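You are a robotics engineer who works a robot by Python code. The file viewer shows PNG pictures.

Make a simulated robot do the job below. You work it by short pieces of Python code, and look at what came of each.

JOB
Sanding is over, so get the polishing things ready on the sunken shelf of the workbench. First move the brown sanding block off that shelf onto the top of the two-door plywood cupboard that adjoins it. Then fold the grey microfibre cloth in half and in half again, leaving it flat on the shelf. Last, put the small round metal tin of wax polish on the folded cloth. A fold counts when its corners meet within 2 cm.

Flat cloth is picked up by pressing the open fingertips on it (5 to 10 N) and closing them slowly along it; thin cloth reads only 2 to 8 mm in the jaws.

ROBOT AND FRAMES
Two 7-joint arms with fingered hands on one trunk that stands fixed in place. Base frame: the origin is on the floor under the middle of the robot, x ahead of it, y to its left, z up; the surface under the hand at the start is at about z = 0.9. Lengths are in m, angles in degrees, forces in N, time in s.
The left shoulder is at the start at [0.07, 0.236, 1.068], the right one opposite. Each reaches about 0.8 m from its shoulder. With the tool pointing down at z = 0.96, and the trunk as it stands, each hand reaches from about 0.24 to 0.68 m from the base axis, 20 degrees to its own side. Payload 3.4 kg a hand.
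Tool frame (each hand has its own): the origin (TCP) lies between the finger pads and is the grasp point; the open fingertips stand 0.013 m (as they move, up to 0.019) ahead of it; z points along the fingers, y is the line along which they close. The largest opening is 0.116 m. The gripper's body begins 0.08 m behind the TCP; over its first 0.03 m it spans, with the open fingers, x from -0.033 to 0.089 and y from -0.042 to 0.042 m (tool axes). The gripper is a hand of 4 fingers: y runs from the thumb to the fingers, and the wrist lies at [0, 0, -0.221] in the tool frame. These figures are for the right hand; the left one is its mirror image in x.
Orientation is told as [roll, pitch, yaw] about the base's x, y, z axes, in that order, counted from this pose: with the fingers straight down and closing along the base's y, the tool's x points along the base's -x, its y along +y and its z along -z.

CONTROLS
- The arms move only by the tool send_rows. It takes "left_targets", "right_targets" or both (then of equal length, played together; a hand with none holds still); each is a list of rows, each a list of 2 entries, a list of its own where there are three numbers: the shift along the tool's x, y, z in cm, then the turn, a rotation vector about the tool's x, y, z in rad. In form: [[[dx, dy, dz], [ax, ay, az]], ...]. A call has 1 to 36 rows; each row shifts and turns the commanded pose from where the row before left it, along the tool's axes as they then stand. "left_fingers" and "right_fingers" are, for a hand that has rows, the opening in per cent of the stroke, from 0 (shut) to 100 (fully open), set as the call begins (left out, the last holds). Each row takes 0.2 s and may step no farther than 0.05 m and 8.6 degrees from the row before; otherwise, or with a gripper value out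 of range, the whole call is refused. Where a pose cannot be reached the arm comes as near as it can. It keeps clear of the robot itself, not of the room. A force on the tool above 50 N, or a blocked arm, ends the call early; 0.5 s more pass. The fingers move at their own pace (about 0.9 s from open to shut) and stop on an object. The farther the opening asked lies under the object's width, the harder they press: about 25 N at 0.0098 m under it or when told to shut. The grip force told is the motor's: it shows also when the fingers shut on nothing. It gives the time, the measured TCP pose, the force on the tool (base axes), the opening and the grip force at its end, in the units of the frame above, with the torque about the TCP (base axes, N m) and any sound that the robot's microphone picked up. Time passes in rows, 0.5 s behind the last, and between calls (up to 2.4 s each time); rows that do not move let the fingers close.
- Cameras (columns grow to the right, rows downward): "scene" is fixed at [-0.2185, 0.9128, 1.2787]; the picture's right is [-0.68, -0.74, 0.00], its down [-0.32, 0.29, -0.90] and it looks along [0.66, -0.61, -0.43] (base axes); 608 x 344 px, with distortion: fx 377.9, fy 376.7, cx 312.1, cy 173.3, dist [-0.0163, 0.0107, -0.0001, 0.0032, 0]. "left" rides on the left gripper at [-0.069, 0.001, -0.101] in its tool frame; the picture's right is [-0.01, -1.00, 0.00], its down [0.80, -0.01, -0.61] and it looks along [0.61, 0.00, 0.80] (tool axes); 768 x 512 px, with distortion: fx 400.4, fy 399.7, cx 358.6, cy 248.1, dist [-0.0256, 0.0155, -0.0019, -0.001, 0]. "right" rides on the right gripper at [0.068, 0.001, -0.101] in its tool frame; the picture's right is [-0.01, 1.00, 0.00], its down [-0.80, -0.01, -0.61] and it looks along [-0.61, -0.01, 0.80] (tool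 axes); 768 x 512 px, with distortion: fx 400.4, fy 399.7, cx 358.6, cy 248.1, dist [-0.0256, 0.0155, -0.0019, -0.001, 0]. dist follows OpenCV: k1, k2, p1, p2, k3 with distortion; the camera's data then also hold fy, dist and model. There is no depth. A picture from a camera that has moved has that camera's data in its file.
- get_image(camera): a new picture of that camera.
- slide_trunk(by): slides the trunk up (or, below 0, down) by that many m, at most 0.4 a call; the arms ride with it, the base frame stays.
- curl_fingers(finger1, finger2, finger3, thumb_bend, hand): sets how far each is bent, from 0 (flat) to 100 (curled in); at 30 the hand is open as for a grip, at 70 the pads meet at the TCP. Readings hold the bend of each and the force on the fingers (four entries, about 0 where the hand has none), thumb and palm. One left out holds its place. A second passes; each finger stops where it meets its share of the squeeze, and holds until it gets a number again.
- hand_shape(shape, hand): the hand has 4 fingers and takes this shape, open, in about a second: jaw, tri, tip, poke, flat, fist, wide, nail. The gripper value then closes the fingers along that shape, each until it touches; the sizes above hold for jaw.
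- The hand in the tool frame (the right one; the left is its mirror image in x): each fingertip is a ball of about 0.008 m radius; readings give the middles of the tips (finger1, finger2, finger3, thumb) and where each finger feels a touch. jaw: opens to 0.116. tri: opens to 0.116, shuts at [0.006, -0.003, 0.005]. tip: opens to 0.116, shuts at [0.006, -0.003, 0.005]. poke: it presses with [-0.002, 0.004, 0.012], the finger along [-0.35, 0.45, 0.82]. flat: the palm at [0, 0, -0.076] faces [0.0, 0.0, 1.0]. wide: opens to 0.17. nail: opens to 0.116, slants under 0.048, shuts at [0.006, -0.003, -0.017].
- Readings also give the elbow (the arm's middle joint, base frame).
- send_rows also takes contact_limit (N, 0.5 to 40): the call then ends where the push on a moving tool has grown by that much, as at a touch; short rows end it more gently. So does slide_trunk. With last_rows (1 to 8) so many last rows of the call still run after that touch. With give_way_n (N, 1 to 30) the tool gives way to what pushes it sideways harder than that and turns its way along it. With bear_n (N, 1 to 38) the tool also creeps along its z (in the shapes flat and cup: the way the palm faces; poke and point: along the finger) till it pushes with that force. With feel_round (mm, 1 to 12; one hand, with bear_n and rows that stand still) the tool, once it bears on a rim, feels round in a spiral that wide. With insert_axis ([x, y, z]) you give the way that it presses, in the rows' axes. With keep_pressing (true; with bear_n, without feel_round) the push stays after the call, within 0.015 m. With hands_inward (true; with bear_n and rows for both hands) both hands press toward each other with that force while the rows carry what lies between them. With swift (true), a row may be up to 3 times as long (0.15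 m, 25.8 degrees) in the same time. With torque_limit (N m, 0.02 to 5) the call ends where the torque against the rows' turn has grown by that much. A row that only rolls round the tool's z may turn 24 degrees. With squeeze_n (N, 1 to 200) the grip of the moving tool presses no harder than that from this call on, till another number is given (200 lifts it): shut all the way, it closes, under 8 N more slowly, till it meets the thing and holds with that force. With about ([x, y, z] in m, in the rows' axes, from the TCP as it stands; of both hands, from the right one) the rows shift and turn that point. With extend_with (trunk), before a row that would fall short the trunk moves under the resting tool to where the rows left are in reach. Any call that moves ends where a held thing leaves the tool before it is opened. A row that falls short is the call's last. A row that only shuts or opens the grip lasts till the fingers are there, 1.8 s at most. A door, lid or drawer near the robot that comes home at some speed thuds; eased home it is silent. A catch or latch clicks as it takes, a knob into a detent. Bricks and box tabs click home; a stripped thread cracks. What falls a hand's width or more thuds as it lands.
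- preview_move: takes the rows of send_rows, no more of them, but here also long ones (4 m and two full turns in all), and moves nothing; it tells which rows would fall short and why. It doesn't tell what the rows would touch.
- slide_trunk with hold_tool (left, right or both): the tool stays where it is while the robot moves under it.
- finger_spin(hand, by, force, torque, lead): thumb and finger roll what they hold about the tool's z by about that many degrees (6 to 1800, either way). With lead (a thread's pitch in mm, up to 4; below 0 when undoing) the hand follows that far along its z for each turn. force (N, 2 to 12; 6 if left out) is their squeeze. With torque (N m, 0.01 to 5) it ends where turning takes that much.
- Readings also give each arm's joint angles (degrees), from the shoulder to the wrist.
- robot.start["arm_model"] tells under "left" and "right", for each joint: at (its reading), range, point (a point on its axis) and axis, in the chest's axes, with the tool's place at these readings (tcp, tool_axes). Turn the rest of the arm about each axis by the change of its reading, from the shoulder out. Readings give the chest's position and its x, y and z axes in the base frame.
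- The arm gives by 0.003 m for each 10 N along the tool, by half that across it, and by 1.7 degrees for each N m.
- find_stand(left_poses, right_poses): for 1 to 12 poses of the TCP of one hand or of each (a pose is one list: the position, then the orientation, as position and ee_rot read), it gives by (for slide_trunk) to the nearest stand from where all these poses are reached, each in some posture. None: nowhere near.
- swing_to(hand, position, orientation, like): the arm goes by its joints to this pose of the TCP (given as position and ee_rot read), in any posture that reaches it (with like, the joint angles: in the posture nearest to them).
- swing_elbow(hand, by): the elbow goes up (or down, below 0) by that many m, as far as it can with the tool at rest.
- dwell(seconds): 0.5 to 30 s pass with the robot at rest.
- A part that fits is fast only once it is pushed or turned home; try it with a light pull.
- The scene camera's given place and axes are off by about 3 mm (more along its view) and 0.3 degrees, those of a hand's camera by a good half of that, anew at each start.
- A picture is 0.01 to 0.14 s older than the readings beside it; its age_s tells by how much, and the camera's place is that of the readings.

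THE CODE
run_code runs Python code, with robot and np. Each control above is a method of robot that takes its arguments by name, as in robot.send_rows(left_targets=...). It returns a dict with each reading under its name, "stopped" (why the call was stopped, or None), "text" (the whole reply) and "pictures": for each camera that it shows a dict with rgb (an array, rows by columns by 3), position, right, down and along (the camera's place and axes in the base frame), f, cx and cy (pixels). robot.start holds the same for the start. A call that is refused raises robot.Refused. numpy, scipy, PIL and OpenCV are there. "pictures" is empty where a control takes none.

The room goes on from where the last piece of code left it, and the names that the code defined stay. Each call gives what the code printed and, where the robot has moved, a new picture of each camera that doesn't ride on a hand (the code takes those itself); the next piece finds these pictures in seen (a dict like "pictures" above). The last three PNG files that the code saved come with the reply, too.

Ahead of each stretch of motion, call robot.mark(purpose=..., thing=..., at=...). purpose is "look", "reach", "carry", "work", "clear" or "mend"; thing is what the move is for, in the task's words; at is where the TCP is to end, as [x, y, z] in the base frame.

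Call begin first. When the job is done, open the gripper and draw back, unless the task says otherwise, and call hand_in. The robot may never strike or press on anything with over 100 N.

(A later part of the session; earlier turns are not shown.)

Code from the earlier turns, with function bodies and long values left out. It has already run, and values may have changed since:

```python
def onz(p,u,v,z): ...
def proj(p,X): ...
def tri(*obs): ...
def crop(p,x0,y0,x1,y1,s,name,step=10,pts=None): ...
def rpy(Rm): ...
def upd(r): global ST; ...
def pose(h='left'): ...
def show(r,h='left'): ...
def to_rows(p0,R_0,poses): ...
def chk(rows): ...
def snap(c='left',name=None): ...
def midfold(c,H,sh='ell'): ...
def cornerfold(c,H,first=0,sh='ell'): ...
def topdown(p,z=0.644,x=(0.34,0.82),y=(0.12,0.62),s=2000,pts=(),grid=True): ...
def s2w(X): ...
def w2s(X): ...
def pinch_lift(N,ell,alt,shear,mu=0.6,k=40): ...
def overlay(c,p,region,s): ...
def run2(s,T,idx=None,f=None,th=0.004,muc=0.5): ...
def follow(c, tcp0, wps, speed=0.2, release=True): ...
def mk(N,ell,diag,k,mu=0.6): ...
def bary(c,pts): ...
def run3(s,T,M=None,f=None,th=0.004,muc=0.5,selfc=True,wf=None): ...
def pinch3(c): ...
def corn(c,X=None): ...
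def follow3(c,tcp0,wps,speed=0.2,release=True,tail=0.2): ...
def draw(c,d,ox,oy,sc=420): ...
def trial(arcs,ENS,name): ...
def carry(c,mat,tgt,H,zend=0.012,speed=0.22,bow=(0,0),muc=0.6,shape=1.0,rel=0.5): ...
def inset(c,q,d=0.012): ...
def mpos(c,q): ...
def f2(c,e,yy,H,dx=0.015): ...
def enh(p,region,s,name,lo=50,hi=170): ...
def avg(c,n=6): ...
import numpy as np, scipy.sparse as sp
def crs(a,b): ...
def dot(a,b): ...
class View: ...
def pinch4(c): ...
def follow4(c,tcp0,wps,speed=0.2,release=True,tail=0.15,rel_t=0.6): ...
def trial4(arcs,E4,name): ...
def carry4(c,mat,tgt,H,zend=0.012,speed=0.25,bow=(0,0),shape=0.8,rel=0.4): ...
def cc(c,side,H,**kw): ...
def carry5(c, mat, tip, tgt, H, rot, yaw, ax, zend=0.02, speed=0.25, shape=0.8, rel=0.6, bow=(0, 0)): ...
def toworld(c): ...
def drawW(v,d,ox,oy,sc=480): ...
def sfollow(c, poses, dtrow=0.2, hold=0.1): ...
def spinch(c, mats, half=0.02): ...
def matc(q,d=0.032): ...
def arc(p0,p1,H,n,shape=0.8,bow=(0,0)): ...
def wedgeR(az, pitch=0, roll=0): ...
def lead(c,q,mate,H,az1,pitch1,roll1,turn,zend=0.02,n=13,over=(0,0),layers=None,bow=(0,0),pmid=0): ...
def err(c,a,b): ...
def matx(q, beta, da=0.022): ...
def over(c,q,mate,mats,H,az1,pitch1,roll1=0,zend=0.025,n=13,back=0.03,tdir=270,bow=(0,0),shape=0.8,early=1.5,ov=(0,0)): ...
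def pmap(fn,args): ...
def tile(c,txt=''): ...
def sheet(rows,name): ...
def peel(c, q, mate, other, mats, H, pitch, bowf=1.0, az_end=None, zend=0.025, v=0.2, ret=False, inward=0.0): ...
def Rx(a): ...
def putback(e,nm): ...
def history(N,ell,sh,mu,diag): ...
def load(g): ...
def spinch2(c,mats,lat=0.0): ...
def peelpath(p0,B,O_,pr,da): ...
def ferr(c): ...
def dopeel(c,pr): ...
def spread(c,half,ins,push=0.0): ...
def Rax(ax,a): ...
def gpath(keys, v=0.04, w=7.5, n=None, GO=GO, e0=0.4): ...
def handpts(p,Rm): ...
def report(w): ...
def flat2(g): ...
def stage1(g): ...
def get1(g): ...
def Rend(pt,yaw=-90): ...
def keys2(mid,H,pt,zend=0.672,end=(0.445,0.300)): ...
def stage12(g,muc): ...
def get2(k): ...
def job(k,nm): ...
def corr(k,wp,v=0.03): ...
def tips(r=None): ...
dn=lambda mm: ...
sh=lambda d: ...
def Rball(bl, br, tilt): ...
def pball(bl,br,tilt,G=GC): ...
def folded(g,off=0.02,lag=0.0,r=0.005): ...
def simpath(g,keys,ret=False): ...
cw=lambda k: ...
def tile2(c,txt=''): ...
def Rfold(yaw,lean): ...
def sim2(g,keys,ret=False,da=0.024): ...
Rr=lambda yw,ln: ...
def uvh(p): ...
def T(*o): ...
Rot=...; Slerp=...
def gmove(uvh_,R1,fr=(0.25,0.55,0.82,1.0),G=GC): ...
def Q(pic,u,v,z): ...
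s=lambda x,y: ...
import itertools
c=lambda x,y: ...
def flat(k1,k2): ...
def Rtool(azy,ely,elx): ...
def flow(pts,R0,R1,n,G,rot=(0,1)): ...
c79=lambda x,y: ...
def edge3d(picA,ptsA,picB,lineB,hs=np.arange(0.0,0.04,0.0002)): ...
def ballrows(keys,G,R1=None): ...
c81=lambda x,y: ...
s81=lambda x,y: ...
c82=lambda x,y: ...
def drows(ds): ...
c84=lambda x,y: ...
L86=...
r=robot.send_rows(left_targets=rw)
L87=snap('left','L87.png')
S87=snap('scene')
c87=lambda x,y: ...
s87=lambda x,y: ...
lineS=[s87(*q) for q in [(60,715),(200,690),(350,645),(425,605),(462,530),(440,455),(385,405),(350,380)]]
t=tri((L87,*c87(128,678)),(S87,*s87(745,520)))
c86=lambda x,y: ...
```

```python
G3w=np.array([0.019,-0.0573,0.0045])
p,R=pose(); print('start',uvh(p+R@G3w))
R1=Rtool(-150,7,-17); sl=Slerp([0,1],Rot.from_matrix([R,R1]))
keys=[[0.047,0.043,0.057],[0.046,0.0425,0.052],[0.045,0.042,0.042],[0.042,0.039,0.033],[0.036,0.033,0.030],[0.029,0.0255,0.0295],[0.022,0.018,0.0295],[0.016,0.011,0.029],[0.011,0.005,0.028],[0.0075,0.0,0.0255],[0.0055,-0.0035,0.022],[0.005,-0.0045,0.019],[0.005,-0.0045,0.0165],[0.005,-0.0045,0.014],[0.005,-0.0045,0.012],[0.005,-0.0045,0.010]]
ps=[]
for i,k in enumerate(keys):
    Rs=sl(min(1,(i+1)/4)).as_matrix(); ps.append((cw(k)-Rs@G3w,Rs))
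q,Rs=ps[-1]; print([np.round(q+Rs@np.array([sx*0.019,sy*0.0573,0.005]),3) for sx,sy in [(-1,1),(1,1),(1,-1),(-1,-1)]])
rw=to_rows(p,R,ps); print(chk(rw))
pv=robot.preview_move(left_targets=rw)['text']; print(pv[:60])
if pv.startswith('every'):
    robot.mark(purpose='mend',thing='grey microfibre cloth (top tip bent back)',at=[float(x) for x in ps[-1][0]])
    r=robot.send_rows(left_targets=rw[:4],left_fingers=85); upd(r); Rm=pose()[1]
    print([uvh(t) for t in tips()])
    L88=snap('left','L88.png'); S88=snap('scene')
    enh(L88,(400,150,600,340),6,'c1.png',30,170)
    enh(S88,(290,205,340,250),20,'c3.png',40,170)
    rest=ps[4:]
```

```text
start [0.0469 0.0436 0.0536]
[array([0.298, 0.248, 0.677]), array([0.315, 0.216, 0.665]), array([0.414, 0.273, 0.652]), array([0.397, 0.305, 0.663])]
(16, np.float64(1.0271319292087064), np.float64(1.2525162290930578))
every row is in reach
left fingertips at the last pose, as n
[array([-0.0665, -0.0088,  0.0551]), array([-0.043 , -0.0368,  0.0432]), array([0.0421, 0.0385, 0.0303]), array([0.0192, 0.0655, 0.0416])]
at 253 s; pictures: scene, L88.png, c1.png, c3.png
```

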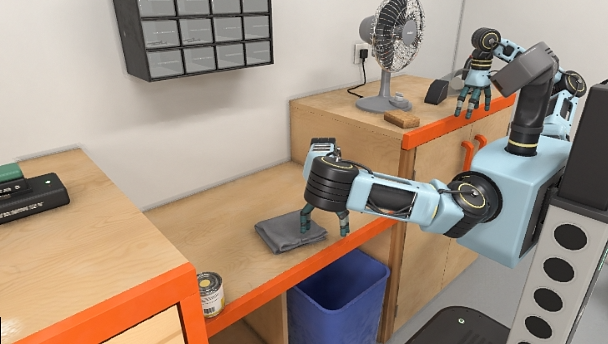

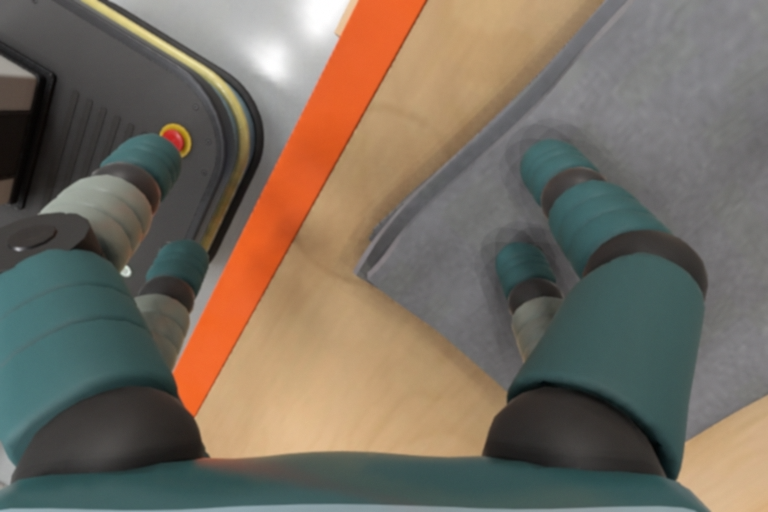

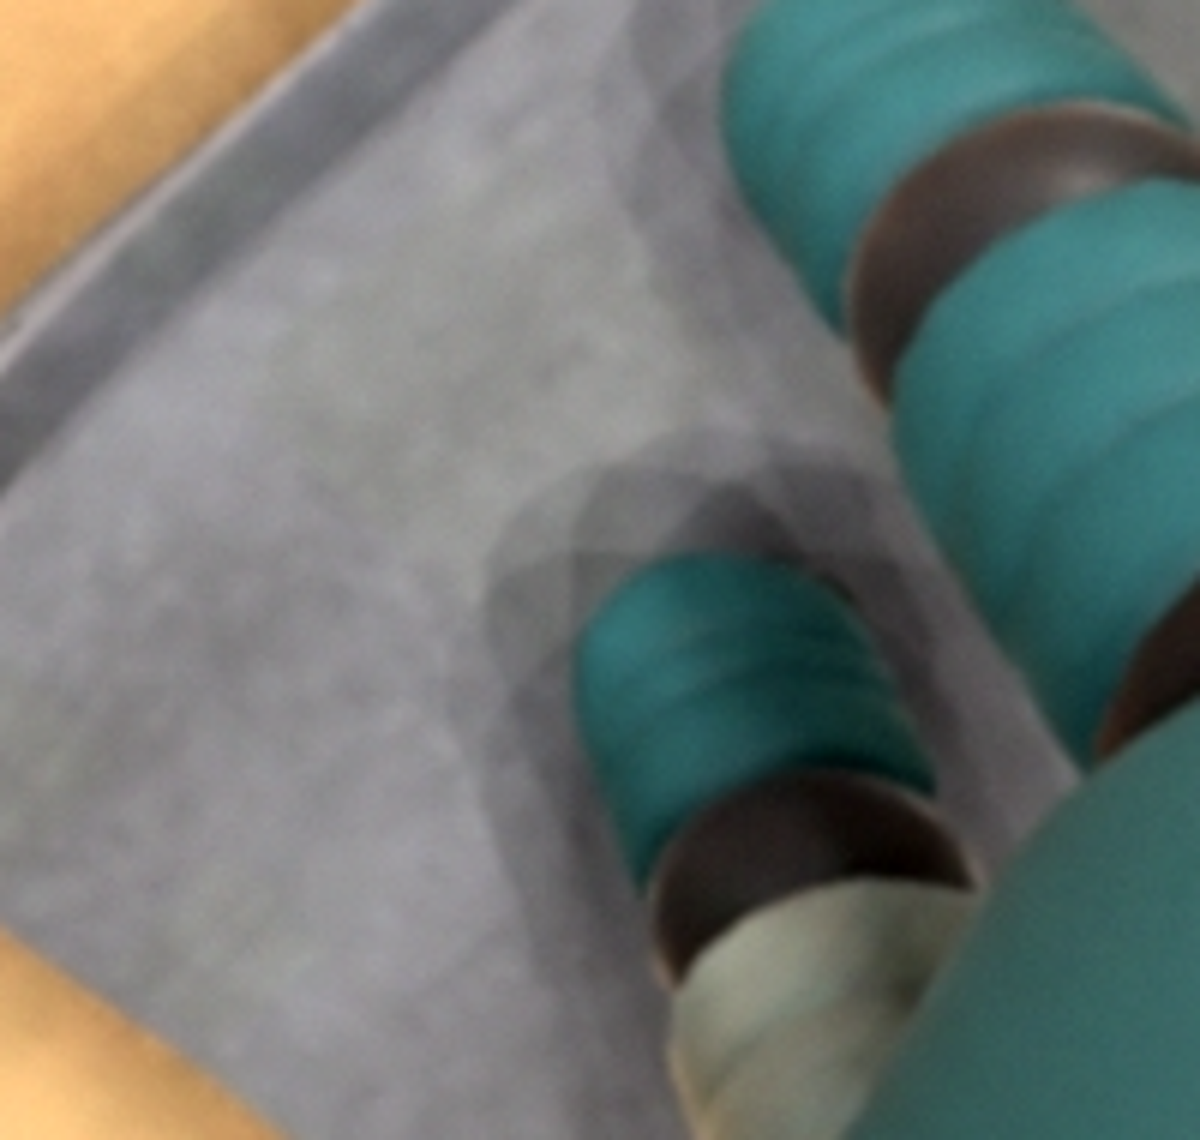

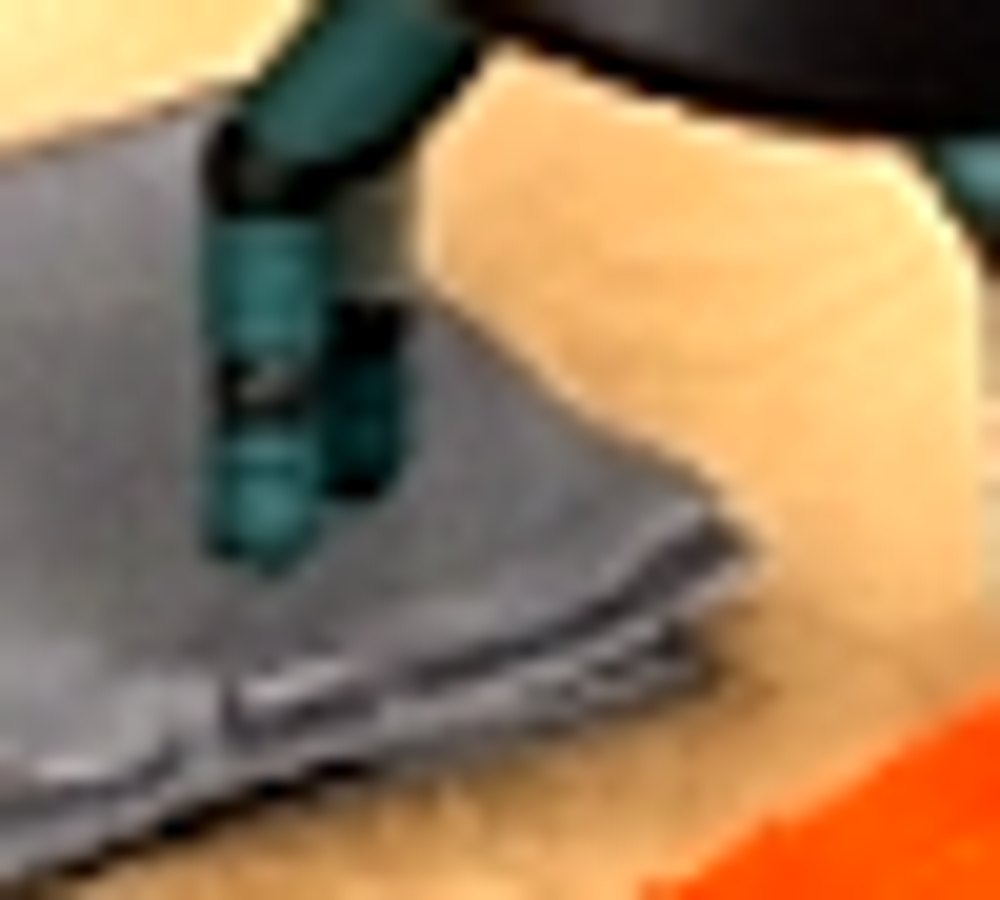

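```python
enh(L88,(335,200,435,310),10,'c1.png',30,180)
topdown(L88,0.658,(0.39,0.49),(0.24,0.34),9000).save('c2.png')
enh(S88,(245,190,345,260),11,'c3.png',40,170)
```

```text
at 253 s; pictures: c1.png, c2.png, c3.png
```

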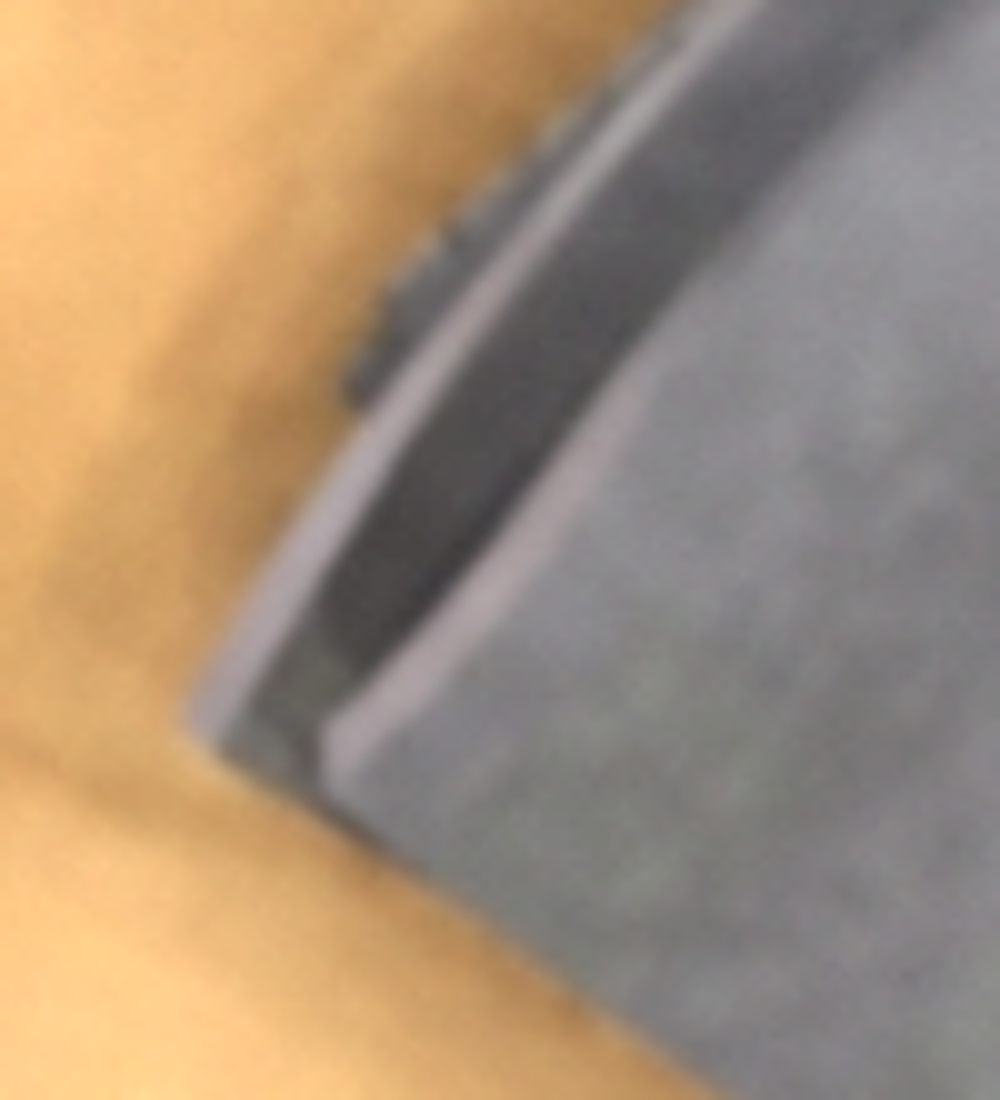

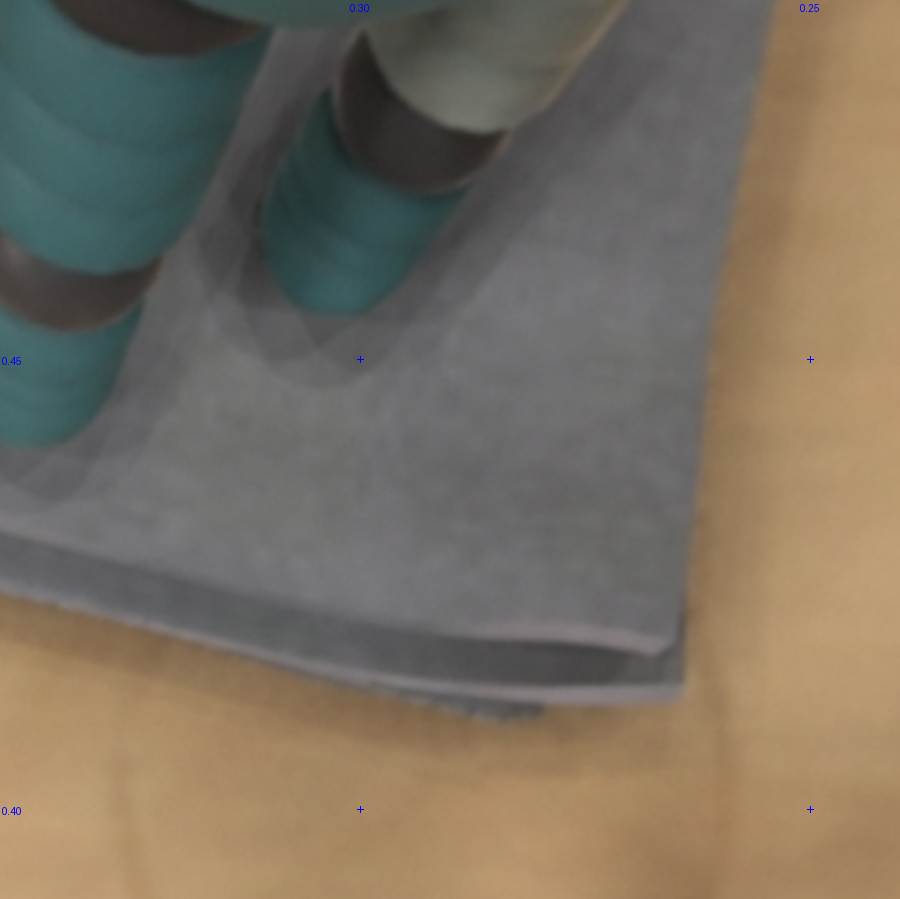

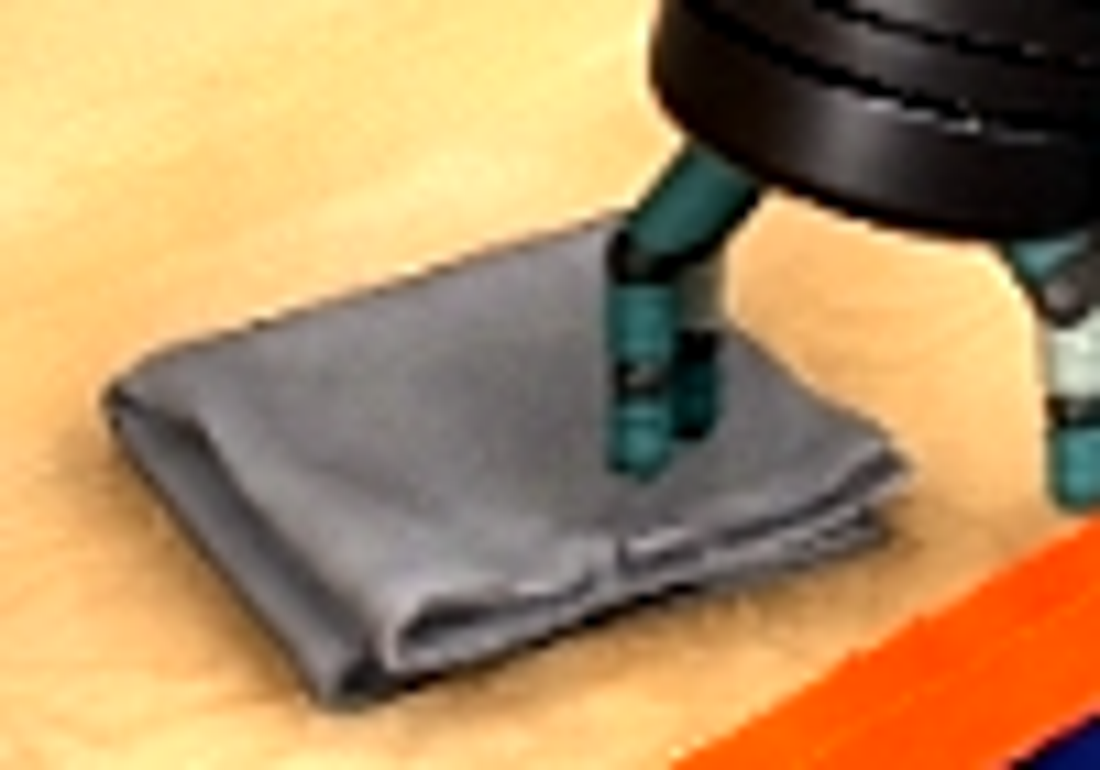

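```python
c88=lambda x,y:(335+x/10-0.5,200+y/10-0.5); s88=lambda x,y:(290+x/20-0.5,205+y/20-0.5)
cs={}
for nm,a,b in [('B',c88(200,735),s88(765,555)),('FR',c88(335,760),s88(712,497))]:
    t=tri((L88,*a),(S88,*b)); cs[nm]=t[0]; print(nm,uvh(t[0]),t[1])
cs['NR']=onz(L88,*c88(340,392),0.643); cs['A']=onz(L88,*c88(395,290),0.647)
for k in ('NR','A'): print(k,uvh(cs[k]))
for a,b in itertools.combinations(cs,2): print(a,b,np.round(np.linalg.norm(cs[a]-cs[b]),4),np.round(np.linalg.norm((cs[a]-cs[b])[:2]),4))
t=tri((L88,*c88(200,735)),(L87,*c87(128,678))); print('B by two hand views',uvh(t[0]),t[1])
```

```text
B [ 0.0061 -0.0091  0.0186] [0.0024, 0.0024]
FR [ 0.0081 -0.0016  0.0299] [0.0027, 0.0027]
NR [ 0.0025 -0.0027  0.001 ]
A [0.0004 0.0034 0.005 ]
B FR 0.0138 0.0079
B NR 0.0191 0.0074
B A 0.0194 0.0138
FR NR 0.0295 0.0058
FR A 0.0266 0.0092
NR A 0.0076 0.0064
B by two hand views [-0.0063  0.0116  0.0753] [0.0004, 0.0004]
at 253 s; pictures: none, as the robot has not moved
```

```python
Rt=Rtool(180,0,-22); print(np.round(Rt,3),np.round(rpy(Rt),1))
GT=np.array([0,0,0.005]); tin=np.array([0.4065,0.6575,0.685])
p,R=pose(); print(p)
hov=tin-0.085*Rt[:,2]
g0=p+R@GT
ps=flow([g0,g0+[0,0.006,0.028],[0.411,0.37,0.755],[0.408,0.50,0.782],[0.4065,0.59,0.779],hov],R,Rt,13,GT,rot=(0.08,0.85))
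for q,Rs in ps: print(np.round(q,3),np.round(min((q+Rs@np.array([sx*0.019,sy*0.066,0.005]))[2] for sx in(-1,1) for sy in (-1,1)),3))
rw=to_rows(p,R,ps); print(chk(rw))
full=to_rows(p,R,ps+[(tin-Rt@GT,Rt)])
print(robot.preview_move(left_targets=full)['text'][:300])
crop(S88,180,255,250,330,12,'c1.png')
```

```text
[[-0.    -1.     0.   ]
 [-0.927  0.     0.375]
 [-0.375  0.    -0.927]] [  0. -22.  90.]
[0.4023 0.2937 0.6896]
[0.402 0.296 0.707] 0.689
[0.403 0.305 0.727] 0.709
[0.406 0.326 0.744] 0.727
[0.411 0.357 0.756] 0.74
[0.413 0.392 0.766] 0.751
[0.413 0.426 0.775] 0.76
[0.411 0.46  0.781] 0.767
[0.409 0.494 0.786] 0.773
[0.407 0.528 0.789] 0.777
[0.407 0.559 0.789] 0.777
[0.407 0.587 0.784] 0.772
[0.406 0.608 0.776] 0.764
[0.406 0.624 0.768] 0.757
(13, np.float64(3.5994871786955738), np.float64(3.874109655450974))
every row is in reach
left fingertips at the last pose, as now bent (base frame): [[0.348, 0.674, 0.692], [0.348, 0.639, 0.678], [0.463, 0.639, 0.678], [0.462, 0.673, 0.692]]
at 253 s; pictures: scene, c1.png
```

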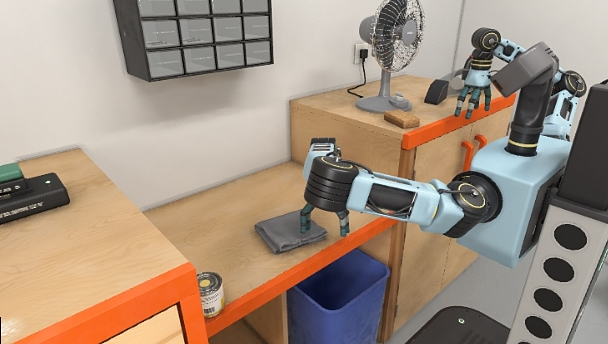

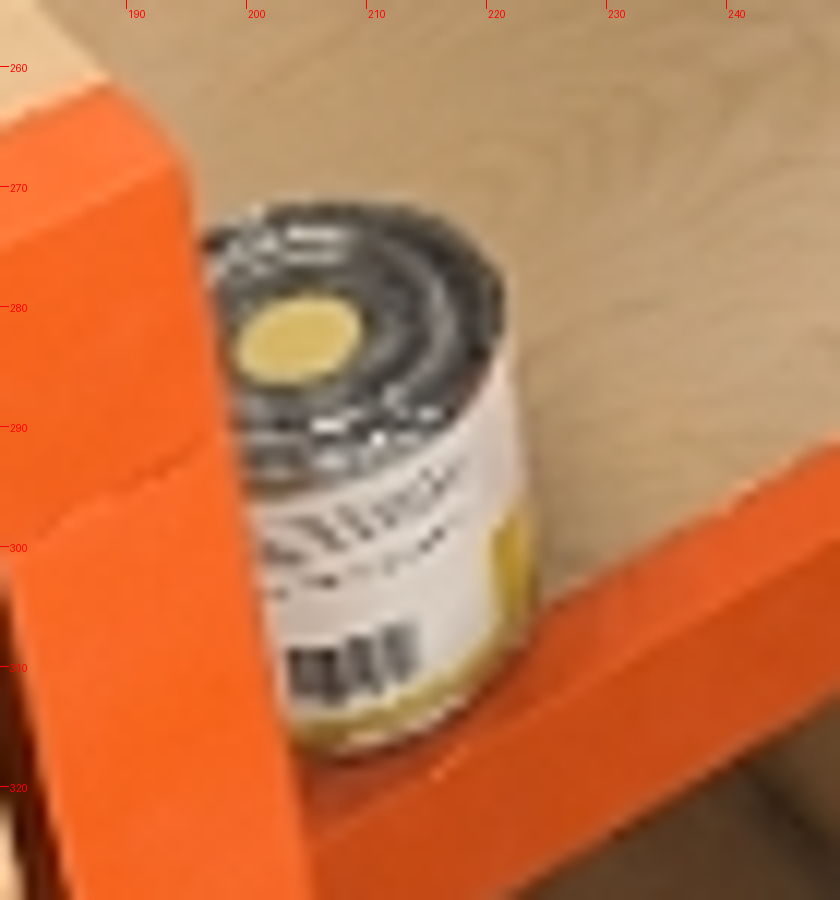

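```python
robot.mark(purpose='reach',thing='small round metal tin of wax polish',at=[float(x) for x in tin-Rt@GT])
r=robot.send_rows(left_targets=rw); upd(r); show(r); Rm=pose()[1]
L89=snap('left','L89.png'); S89=snap('scene')
enh(S89,(245,190,345,260),11,'c3.png',40,170)
```

```text
stopped: None t 256.2
   position [0.4055, 0.6242, 0.7681]
   ee_rot [0.2, -22.0, 90.2]
   contact_force [0.7, 0.6, 0.2]
   gripper_width 0.0987
   grasp_force 0.0
   finger forces [0.0, 0.0, 0.1, 0.0, 0.0, 0.1]
   joint angles [132.3, 85.9, -117.7, 85.6, -111.0, 103.5, -6.1]
   elbow [0.1091, 0.5064, 0.8942]
   chest [0.0009, 0.0005, 0.8766]
  > left joints allow a turn about the tool's z of: [160.0, -170.0]
at 256 s; pictures: scene, L89.png, c3.png
```

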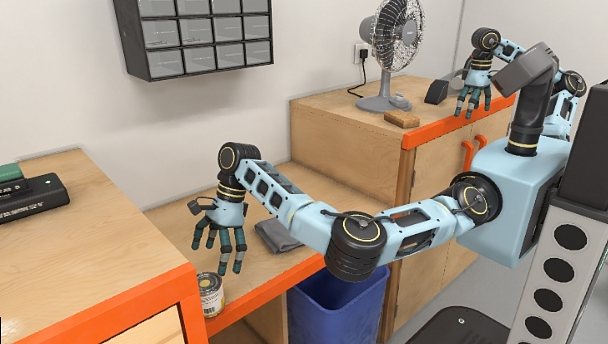

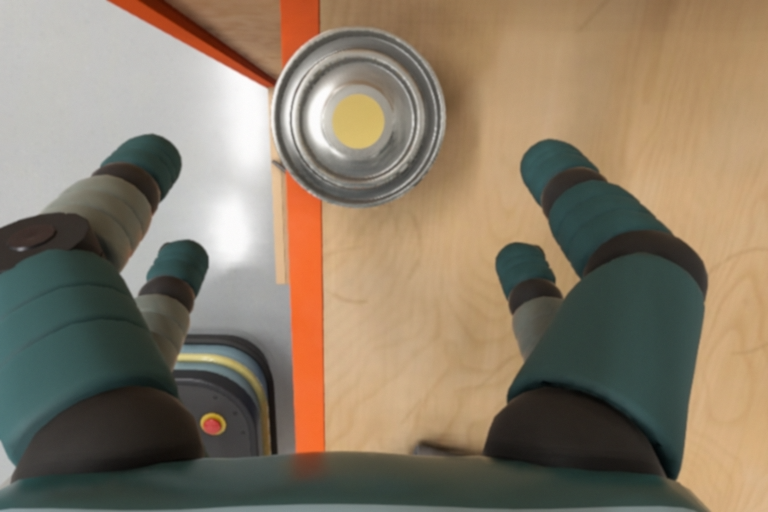

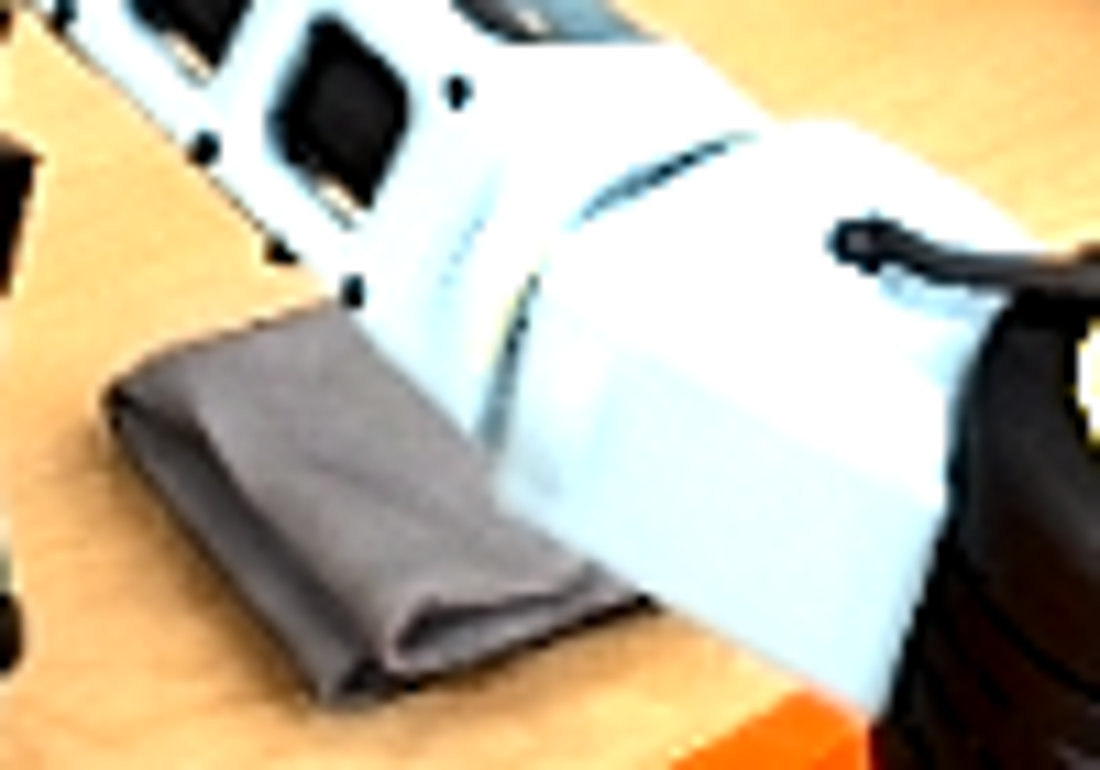

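```python
t=tri((L89,358.5,121.5),(S88,204.0,282.3)); print('lid centre',np.round(t[0],4),t[1])
for z in (0.705,0.711,0.715):
    pts=np.array([onz(L89,u,v,z) for u,v in [(272,117),(446,116),(358,27.5),(358,207.5)]])
    print(z,np.round(pts.mean(0),4),'dx',round(pts[1,0]-pts[0,0],4),'dy',round(pts[2,1]-pts[3,1],4))
print('camera',L89['position'])
for nm,(u,v),z in [('bench trim corner',(194.5,267.5),0.90),('trim',(188,261.5),0.90)]:
    print(nm,np.round(onz(S89,u,v,z),4))
```

```text
lid centre [0.4059 0.6563 0.7134] [0.001, 0.001]
0.705 [0.4055 0.6567 0.705 ] dx 0.0748 dy 0.0742
0.711 [0.4055 0.6564 0.711 ] dx 0.0723 dy 0.0717
0.715 [0.4055 0.6562 0.715 ] dx 0.0707 dy 0.07
camera [0.4054 0.6487 0.8856]
bench trim corner [0.2397 0.7364 0.9   ]
trim [0.2599 0.7372 0.9   ]
at 256 s; pictures: none, as the robot has not moved
```

```python
tin=np.array([0.4058,0.6565,0.684])
p,R=pose(); g0=p+R@GT
ps=flow([g0,tin],R,Rt,5,GT)
rw=to_rows(p,R,ps); print(chk(rw))
robot.mark(purpose='reach',thing='small round metal tin of wax polish',at=[float(x) for x in ps[-1][0]])
r=robot.send_rows(left_targets=rw); upd(r)
print(r['stopped'],r['left_position'],r['left_contact_force'])
if r['stopped'] is None and np.linalg.norm(r['left_contact_force'])<3:
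    r=robot.send_rows(left_targets=[[[0,0,0],[0,0,0]]]*2,left_fingers=0,squeeze_n=20); upd(r)
show(r); Rm=pose()[1]; print(tips())
L90=snap('left','L90.png')
```

```text
(5, np.float64(2.1102498295485645), np.float64(0.0822405141413646))
None [0.406, 0.6531, 0.6893] [0.5, 0.2, 0.7]
stopped: None t 261.2
   position [0.4059, 0.6514, 0.6884]
   ee_rot [-0.1, -21.9, 90.0]
   contact_force [1.6, 0.1, 0.6]
   gripper_width 0.0595
   grasp_force 19.9
   finger forces [18.0, 17.1, 17.4, 0.0, 17.9, 0.0]
   joint angles [123.5, 88.3, -120.9, 82.4, -111.0, 89.9, -6.7]
   elbow [0.1045, 0.5099, 0.8818]
   chest [0.001, 0.0006, 0.8766]
  > left joints allow a turn about the tool's z of: [160.0, -170.0]
[[0.3681 0.6714 0.6903]
 [0.369  0.6354 0.6773]
 [0.4437 0.6353 0.6769]
 [0.4451 0.6713 0.692 ]]
at 261 s; pictures: scene, L90.png
```

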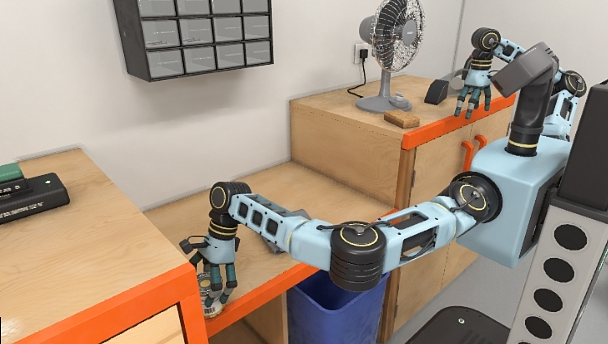

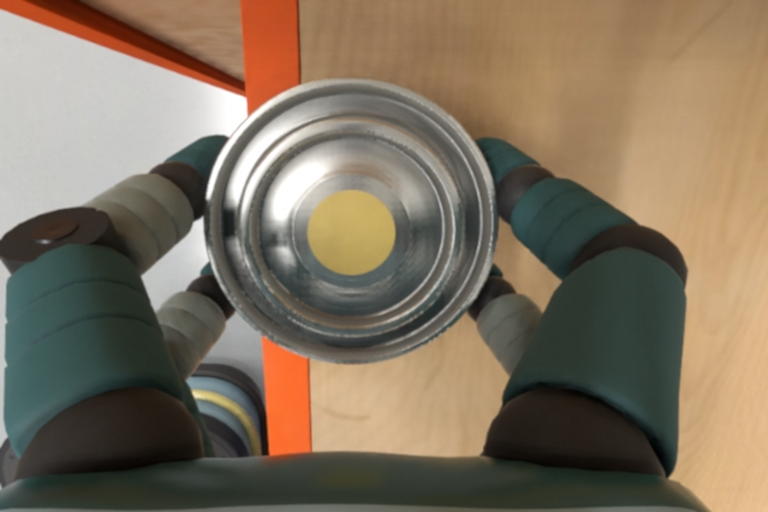

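```python
lid=onz(L90,351.5,232.5,0.7125); print('lid',np.round(lid,4))
p,R=pose()
base=np.array([lid[0],lid[1],0.641]); GB=R.T@(base-p); print('GB',GB)
tgt=cw([0.076,0.072,0.0]); print(tgt)
pts=[base,base+[0.002,-0.006,0.028],[0.428,0.585,0.703],[0.465,0.46,0.716],[0.492,0.365,0.706],[tgt[0],tgt[1]+0.003,0.686],[tgt[0],tgt[1],0.673]]
ps=flow(pts,R,R,16,GB)
for q,Rs in ps: print(np.round(q+Rs@GB,3))
rw=to_rows(p,R,ps); print(chk(rw))
pv=robot.preview_move(left_targets=to_rows(p,R,ps+[(ps[-1][0]-[0,0,0.025],R)]))['text']; print(pv[:80])
```

```text
lid [0.4056 0.656  0.7125]
GB [0.0134 0.0003 0.0457]
[0.4993 0.3326 0.642 ]
[0.406 0.654 0.656]
[0.408 0.648 0.672]
[0.412 0.635 0.686]
[0.419 0.613 0.696]
[0.428 0.585 0.703]
[0.437 0.556 0.708]
[0.445 0.528 0.712]
[0.453 0.5   0.714]
[0.461 0.472 0.716]
[0.469 0.445 0.716]
[0.477 0.419 0.716]
[0.484 0.393 0.713]
[0.491 0.369 0.707]
[0.496 0.348 0.699]
[0.499 0.336 0.687]
[0.499 0.333 0.673]
(16, np.float64(3.0387412719894025), np.float64(7.627274415000783e-15))
every row is in reach
left fingertips at the last pose, as now bent (base frame)
at 261 s; pictures: scene
```

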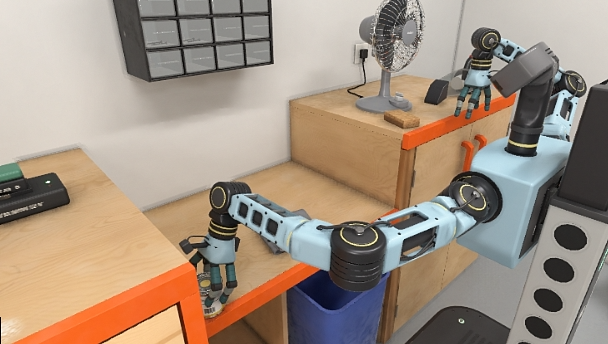

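```python
robot.mark(purpose='carry',thing='small round metal tin of wax polish',at=[float(x) for x in ps[-1][0]-[0,0,0.017]])
r=robot.send_rows(left_targets=rw); upd(r); show(r); Rm=pose()[1]
L91=snap('left','L91.png'); S91=snap('scene')
crop(S91,235,180,345,265,10,'c3.png')
p,R=pose(); print('base',np.round(p+R@GB,4))
```

```text
stopped: None t 265.8
   position [0.4976, 0.3276, 0.7221]
   ee_rot [-0.2, -22.0, 90.0]
   contact_force [-0.4, -0.6, -2.5]
   gripper_width 0.0593
   grasp_force 20.0
   finger forces [18.2, 17.3, 17.9, 0.1, 18.3, 0.0]
   joint angles [116.0, 49.7, -114.7, 96.2, -90.5, 98.7, 41.7]
   elbow [0.2532, 0.4295, 0.9533]
   chest [0.0028, 0.0012, 0.8757]
  > left joints allow a turn about the tool's z of: [210.0, -130.0]
base [0.4974 0.3323 0.6747]
at 266 s; pictures: scene, L91.png, c3.png
```

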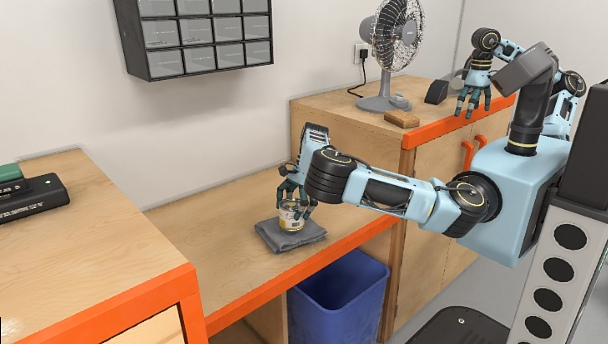

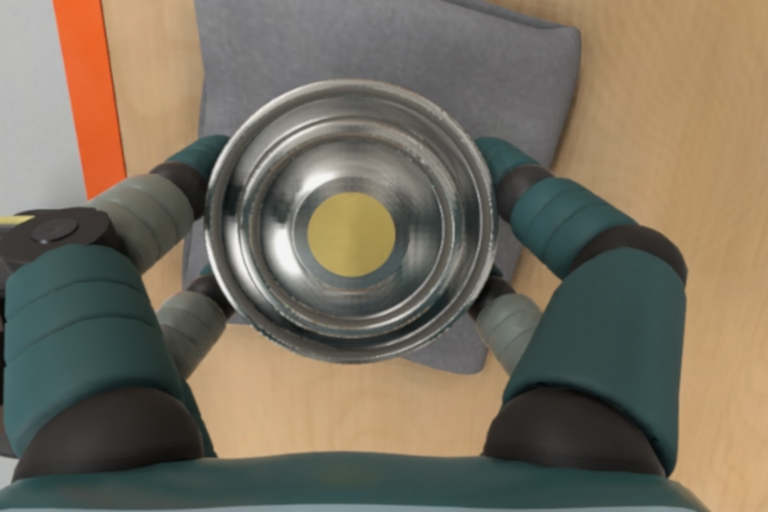

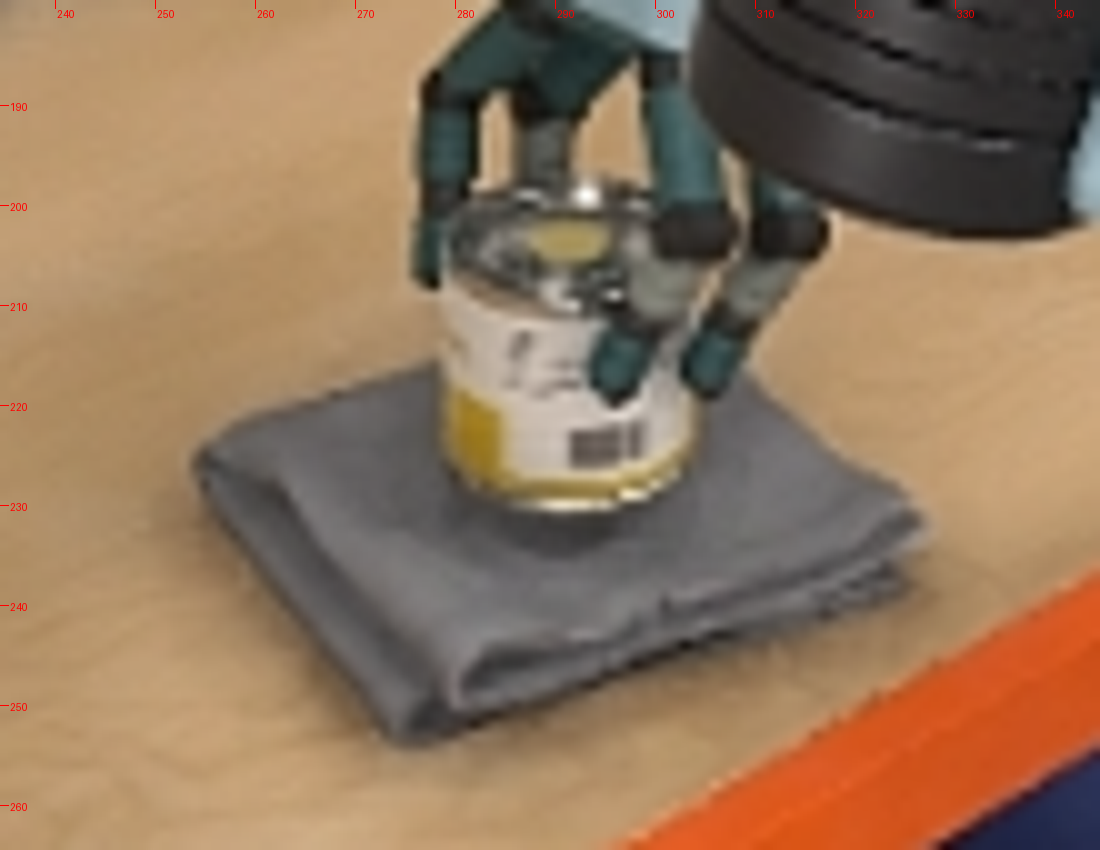

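```python
p,R=pose(); Rm=R
rw=[sh([0,0,-0.004])]*3+[sh([0,0,-0.002])]*9
r=robot.send_rows(left_targets=rw,contact_limit=3); upd(r); show(r)
p,R=pose(); print('base',np.round(p+R@GB,4))
L92=snap('left','L92.png'); S92=snap('scene')
crop(S92,235,180,345,265,10,'c3.png')
```

```text
stopped: stopped in row 7 (left hand): the force on the tool changed by as much as was asked; the commanded pose now lies on the row's line, as far along as the tool got t 267.8
   position [0.4992, 0.3297, 0.7062]
   ee_rot [-0.1, -22.0, 90.0]
   contact_force [0.4, 1.2, 0.2]
   gripper_width 0.0593
   grasp_force 19.7
   finger forces [18.5, 17.2, 18.3, 0.0, 18.5, 0.1]
   joint angles [114.3, 50.0, -115.2, 96.6, -91.8, 97.0, 42.2]
   elbow [0.2535, 0.4324, 0.9444]
   chest [0.0026, 0.0011, 0.8757]
  > left joints allow a turn about the tool's z of: [210.0, -130.0]
  > stopped in row 7 (left hand): the force on the tool changed by as much as was asked; the commanded pose now lies on the row's line, as far along as the tool got
base [0.4989 0.3344 0.6588]
at 268 s; pictures: scene, L92.png, c3.png
```

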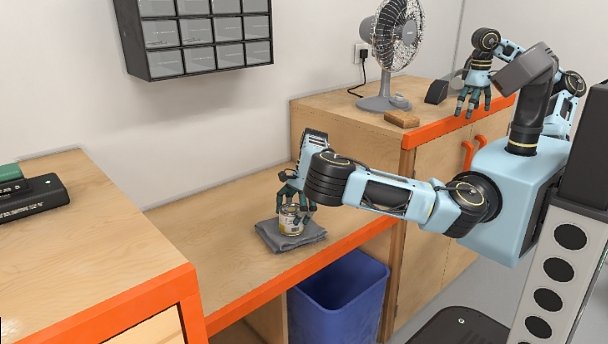

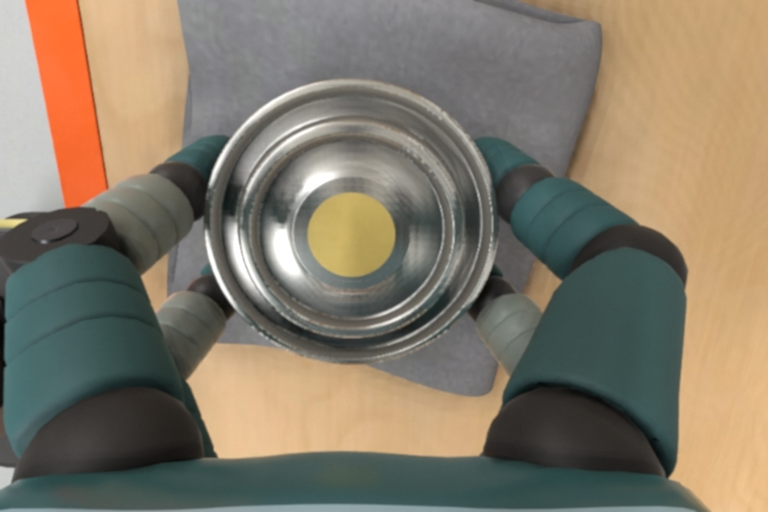

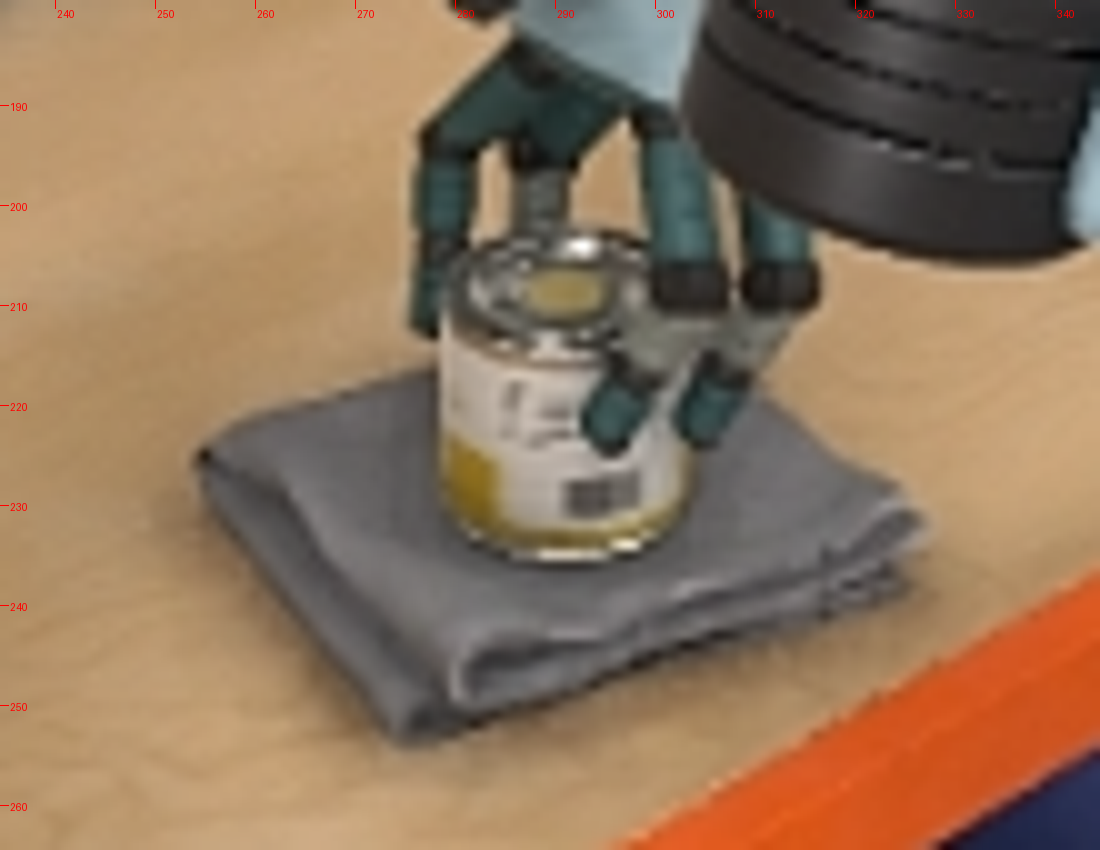

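```python
p,R=pose(); z_=R[:,2]
for end,R1 in [([0.41,0.275,0.83],R),([0.41,0.275,0.83],Rtool(180,8,-22)),([0.42,0.275,0.82],Rtool(180,14,-20))]:
    ps=[(p,R),(p,R)]+flow([p,p-0.035*z_,p-0.07*z_+[-0.004,0,0],[0.46,0.285,0.812],end],R,R1,10,np.zeros(3),rot=(0.4,1))
    rw=to_rows(p,R,ps); pv=robot.preview_move(left_targets=rw)['text']; print(end,pv[:200])
    if pv.startswith('every'): break
for q,Rs in ps: print(np.round(q,3))
if pv.startswith('every'):
    robot.mark(purpose='clear',thing='small round metal tin of wax polish',at=[float(x) for x in ps[-1][0]])
    r=robot.send_rows(left_targets=rw,left_fingers=100); upd(r); show(r); Rm=pose()[1]
    L93=snap('left','L93.png'); S93=snap('scene')
    crop(S93,235,180,345,265,10,'c3.png')
```

```text
[0.41, 0.275, 0.83] every row is in reach
left fingertips at the last pose, as now bent (base frame): [[0.371, 0.295, 0.832], [0.372, 0.26, 0.817], [0.446, 0.26, 0.818], [0.448, 0.294, 0.833]]
[0.499 0.33  0.706]
[0.499 0.33  0.706]
[0.499 0.325 0.717]
[0.499 0.319 0.732]
[0.499 0.312 0.75 ]
[0.496 0.304 0.769]
[0.486 0.296 0.788]
[0.471 0.289 0.804]
[0.454 0.283 0.815]
[0.436 0.279 0.823]
[0.421 0.277 0.827]
[0.41  0.275 0.83 ]
stopped: None t 271.5
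   position [0.4094, 0.2742, 0.8306]
   ee_rot [-0.3, -21.9, 90.0]
   contact_force [-0.9, 0.0, -0.6]
   gripper_width 0.1154
   grasp_force 0.0
   finger forces [0.0, 0.0, 0.1, 0.1, 0.0, 0.1]
   joint angles [139.2, 48.7, -117.7, 110.8, -71.1, 107.9, 52.1]
   elbow [0.2128, 0.4247, 1.0149]
   chest [0.0019, 0.0002, 0.8759]
  > left joints allow a turn about the tool's z of: [220.0, -130.0]
at 271 s; pictures: scene, L93.png, c3.png
```

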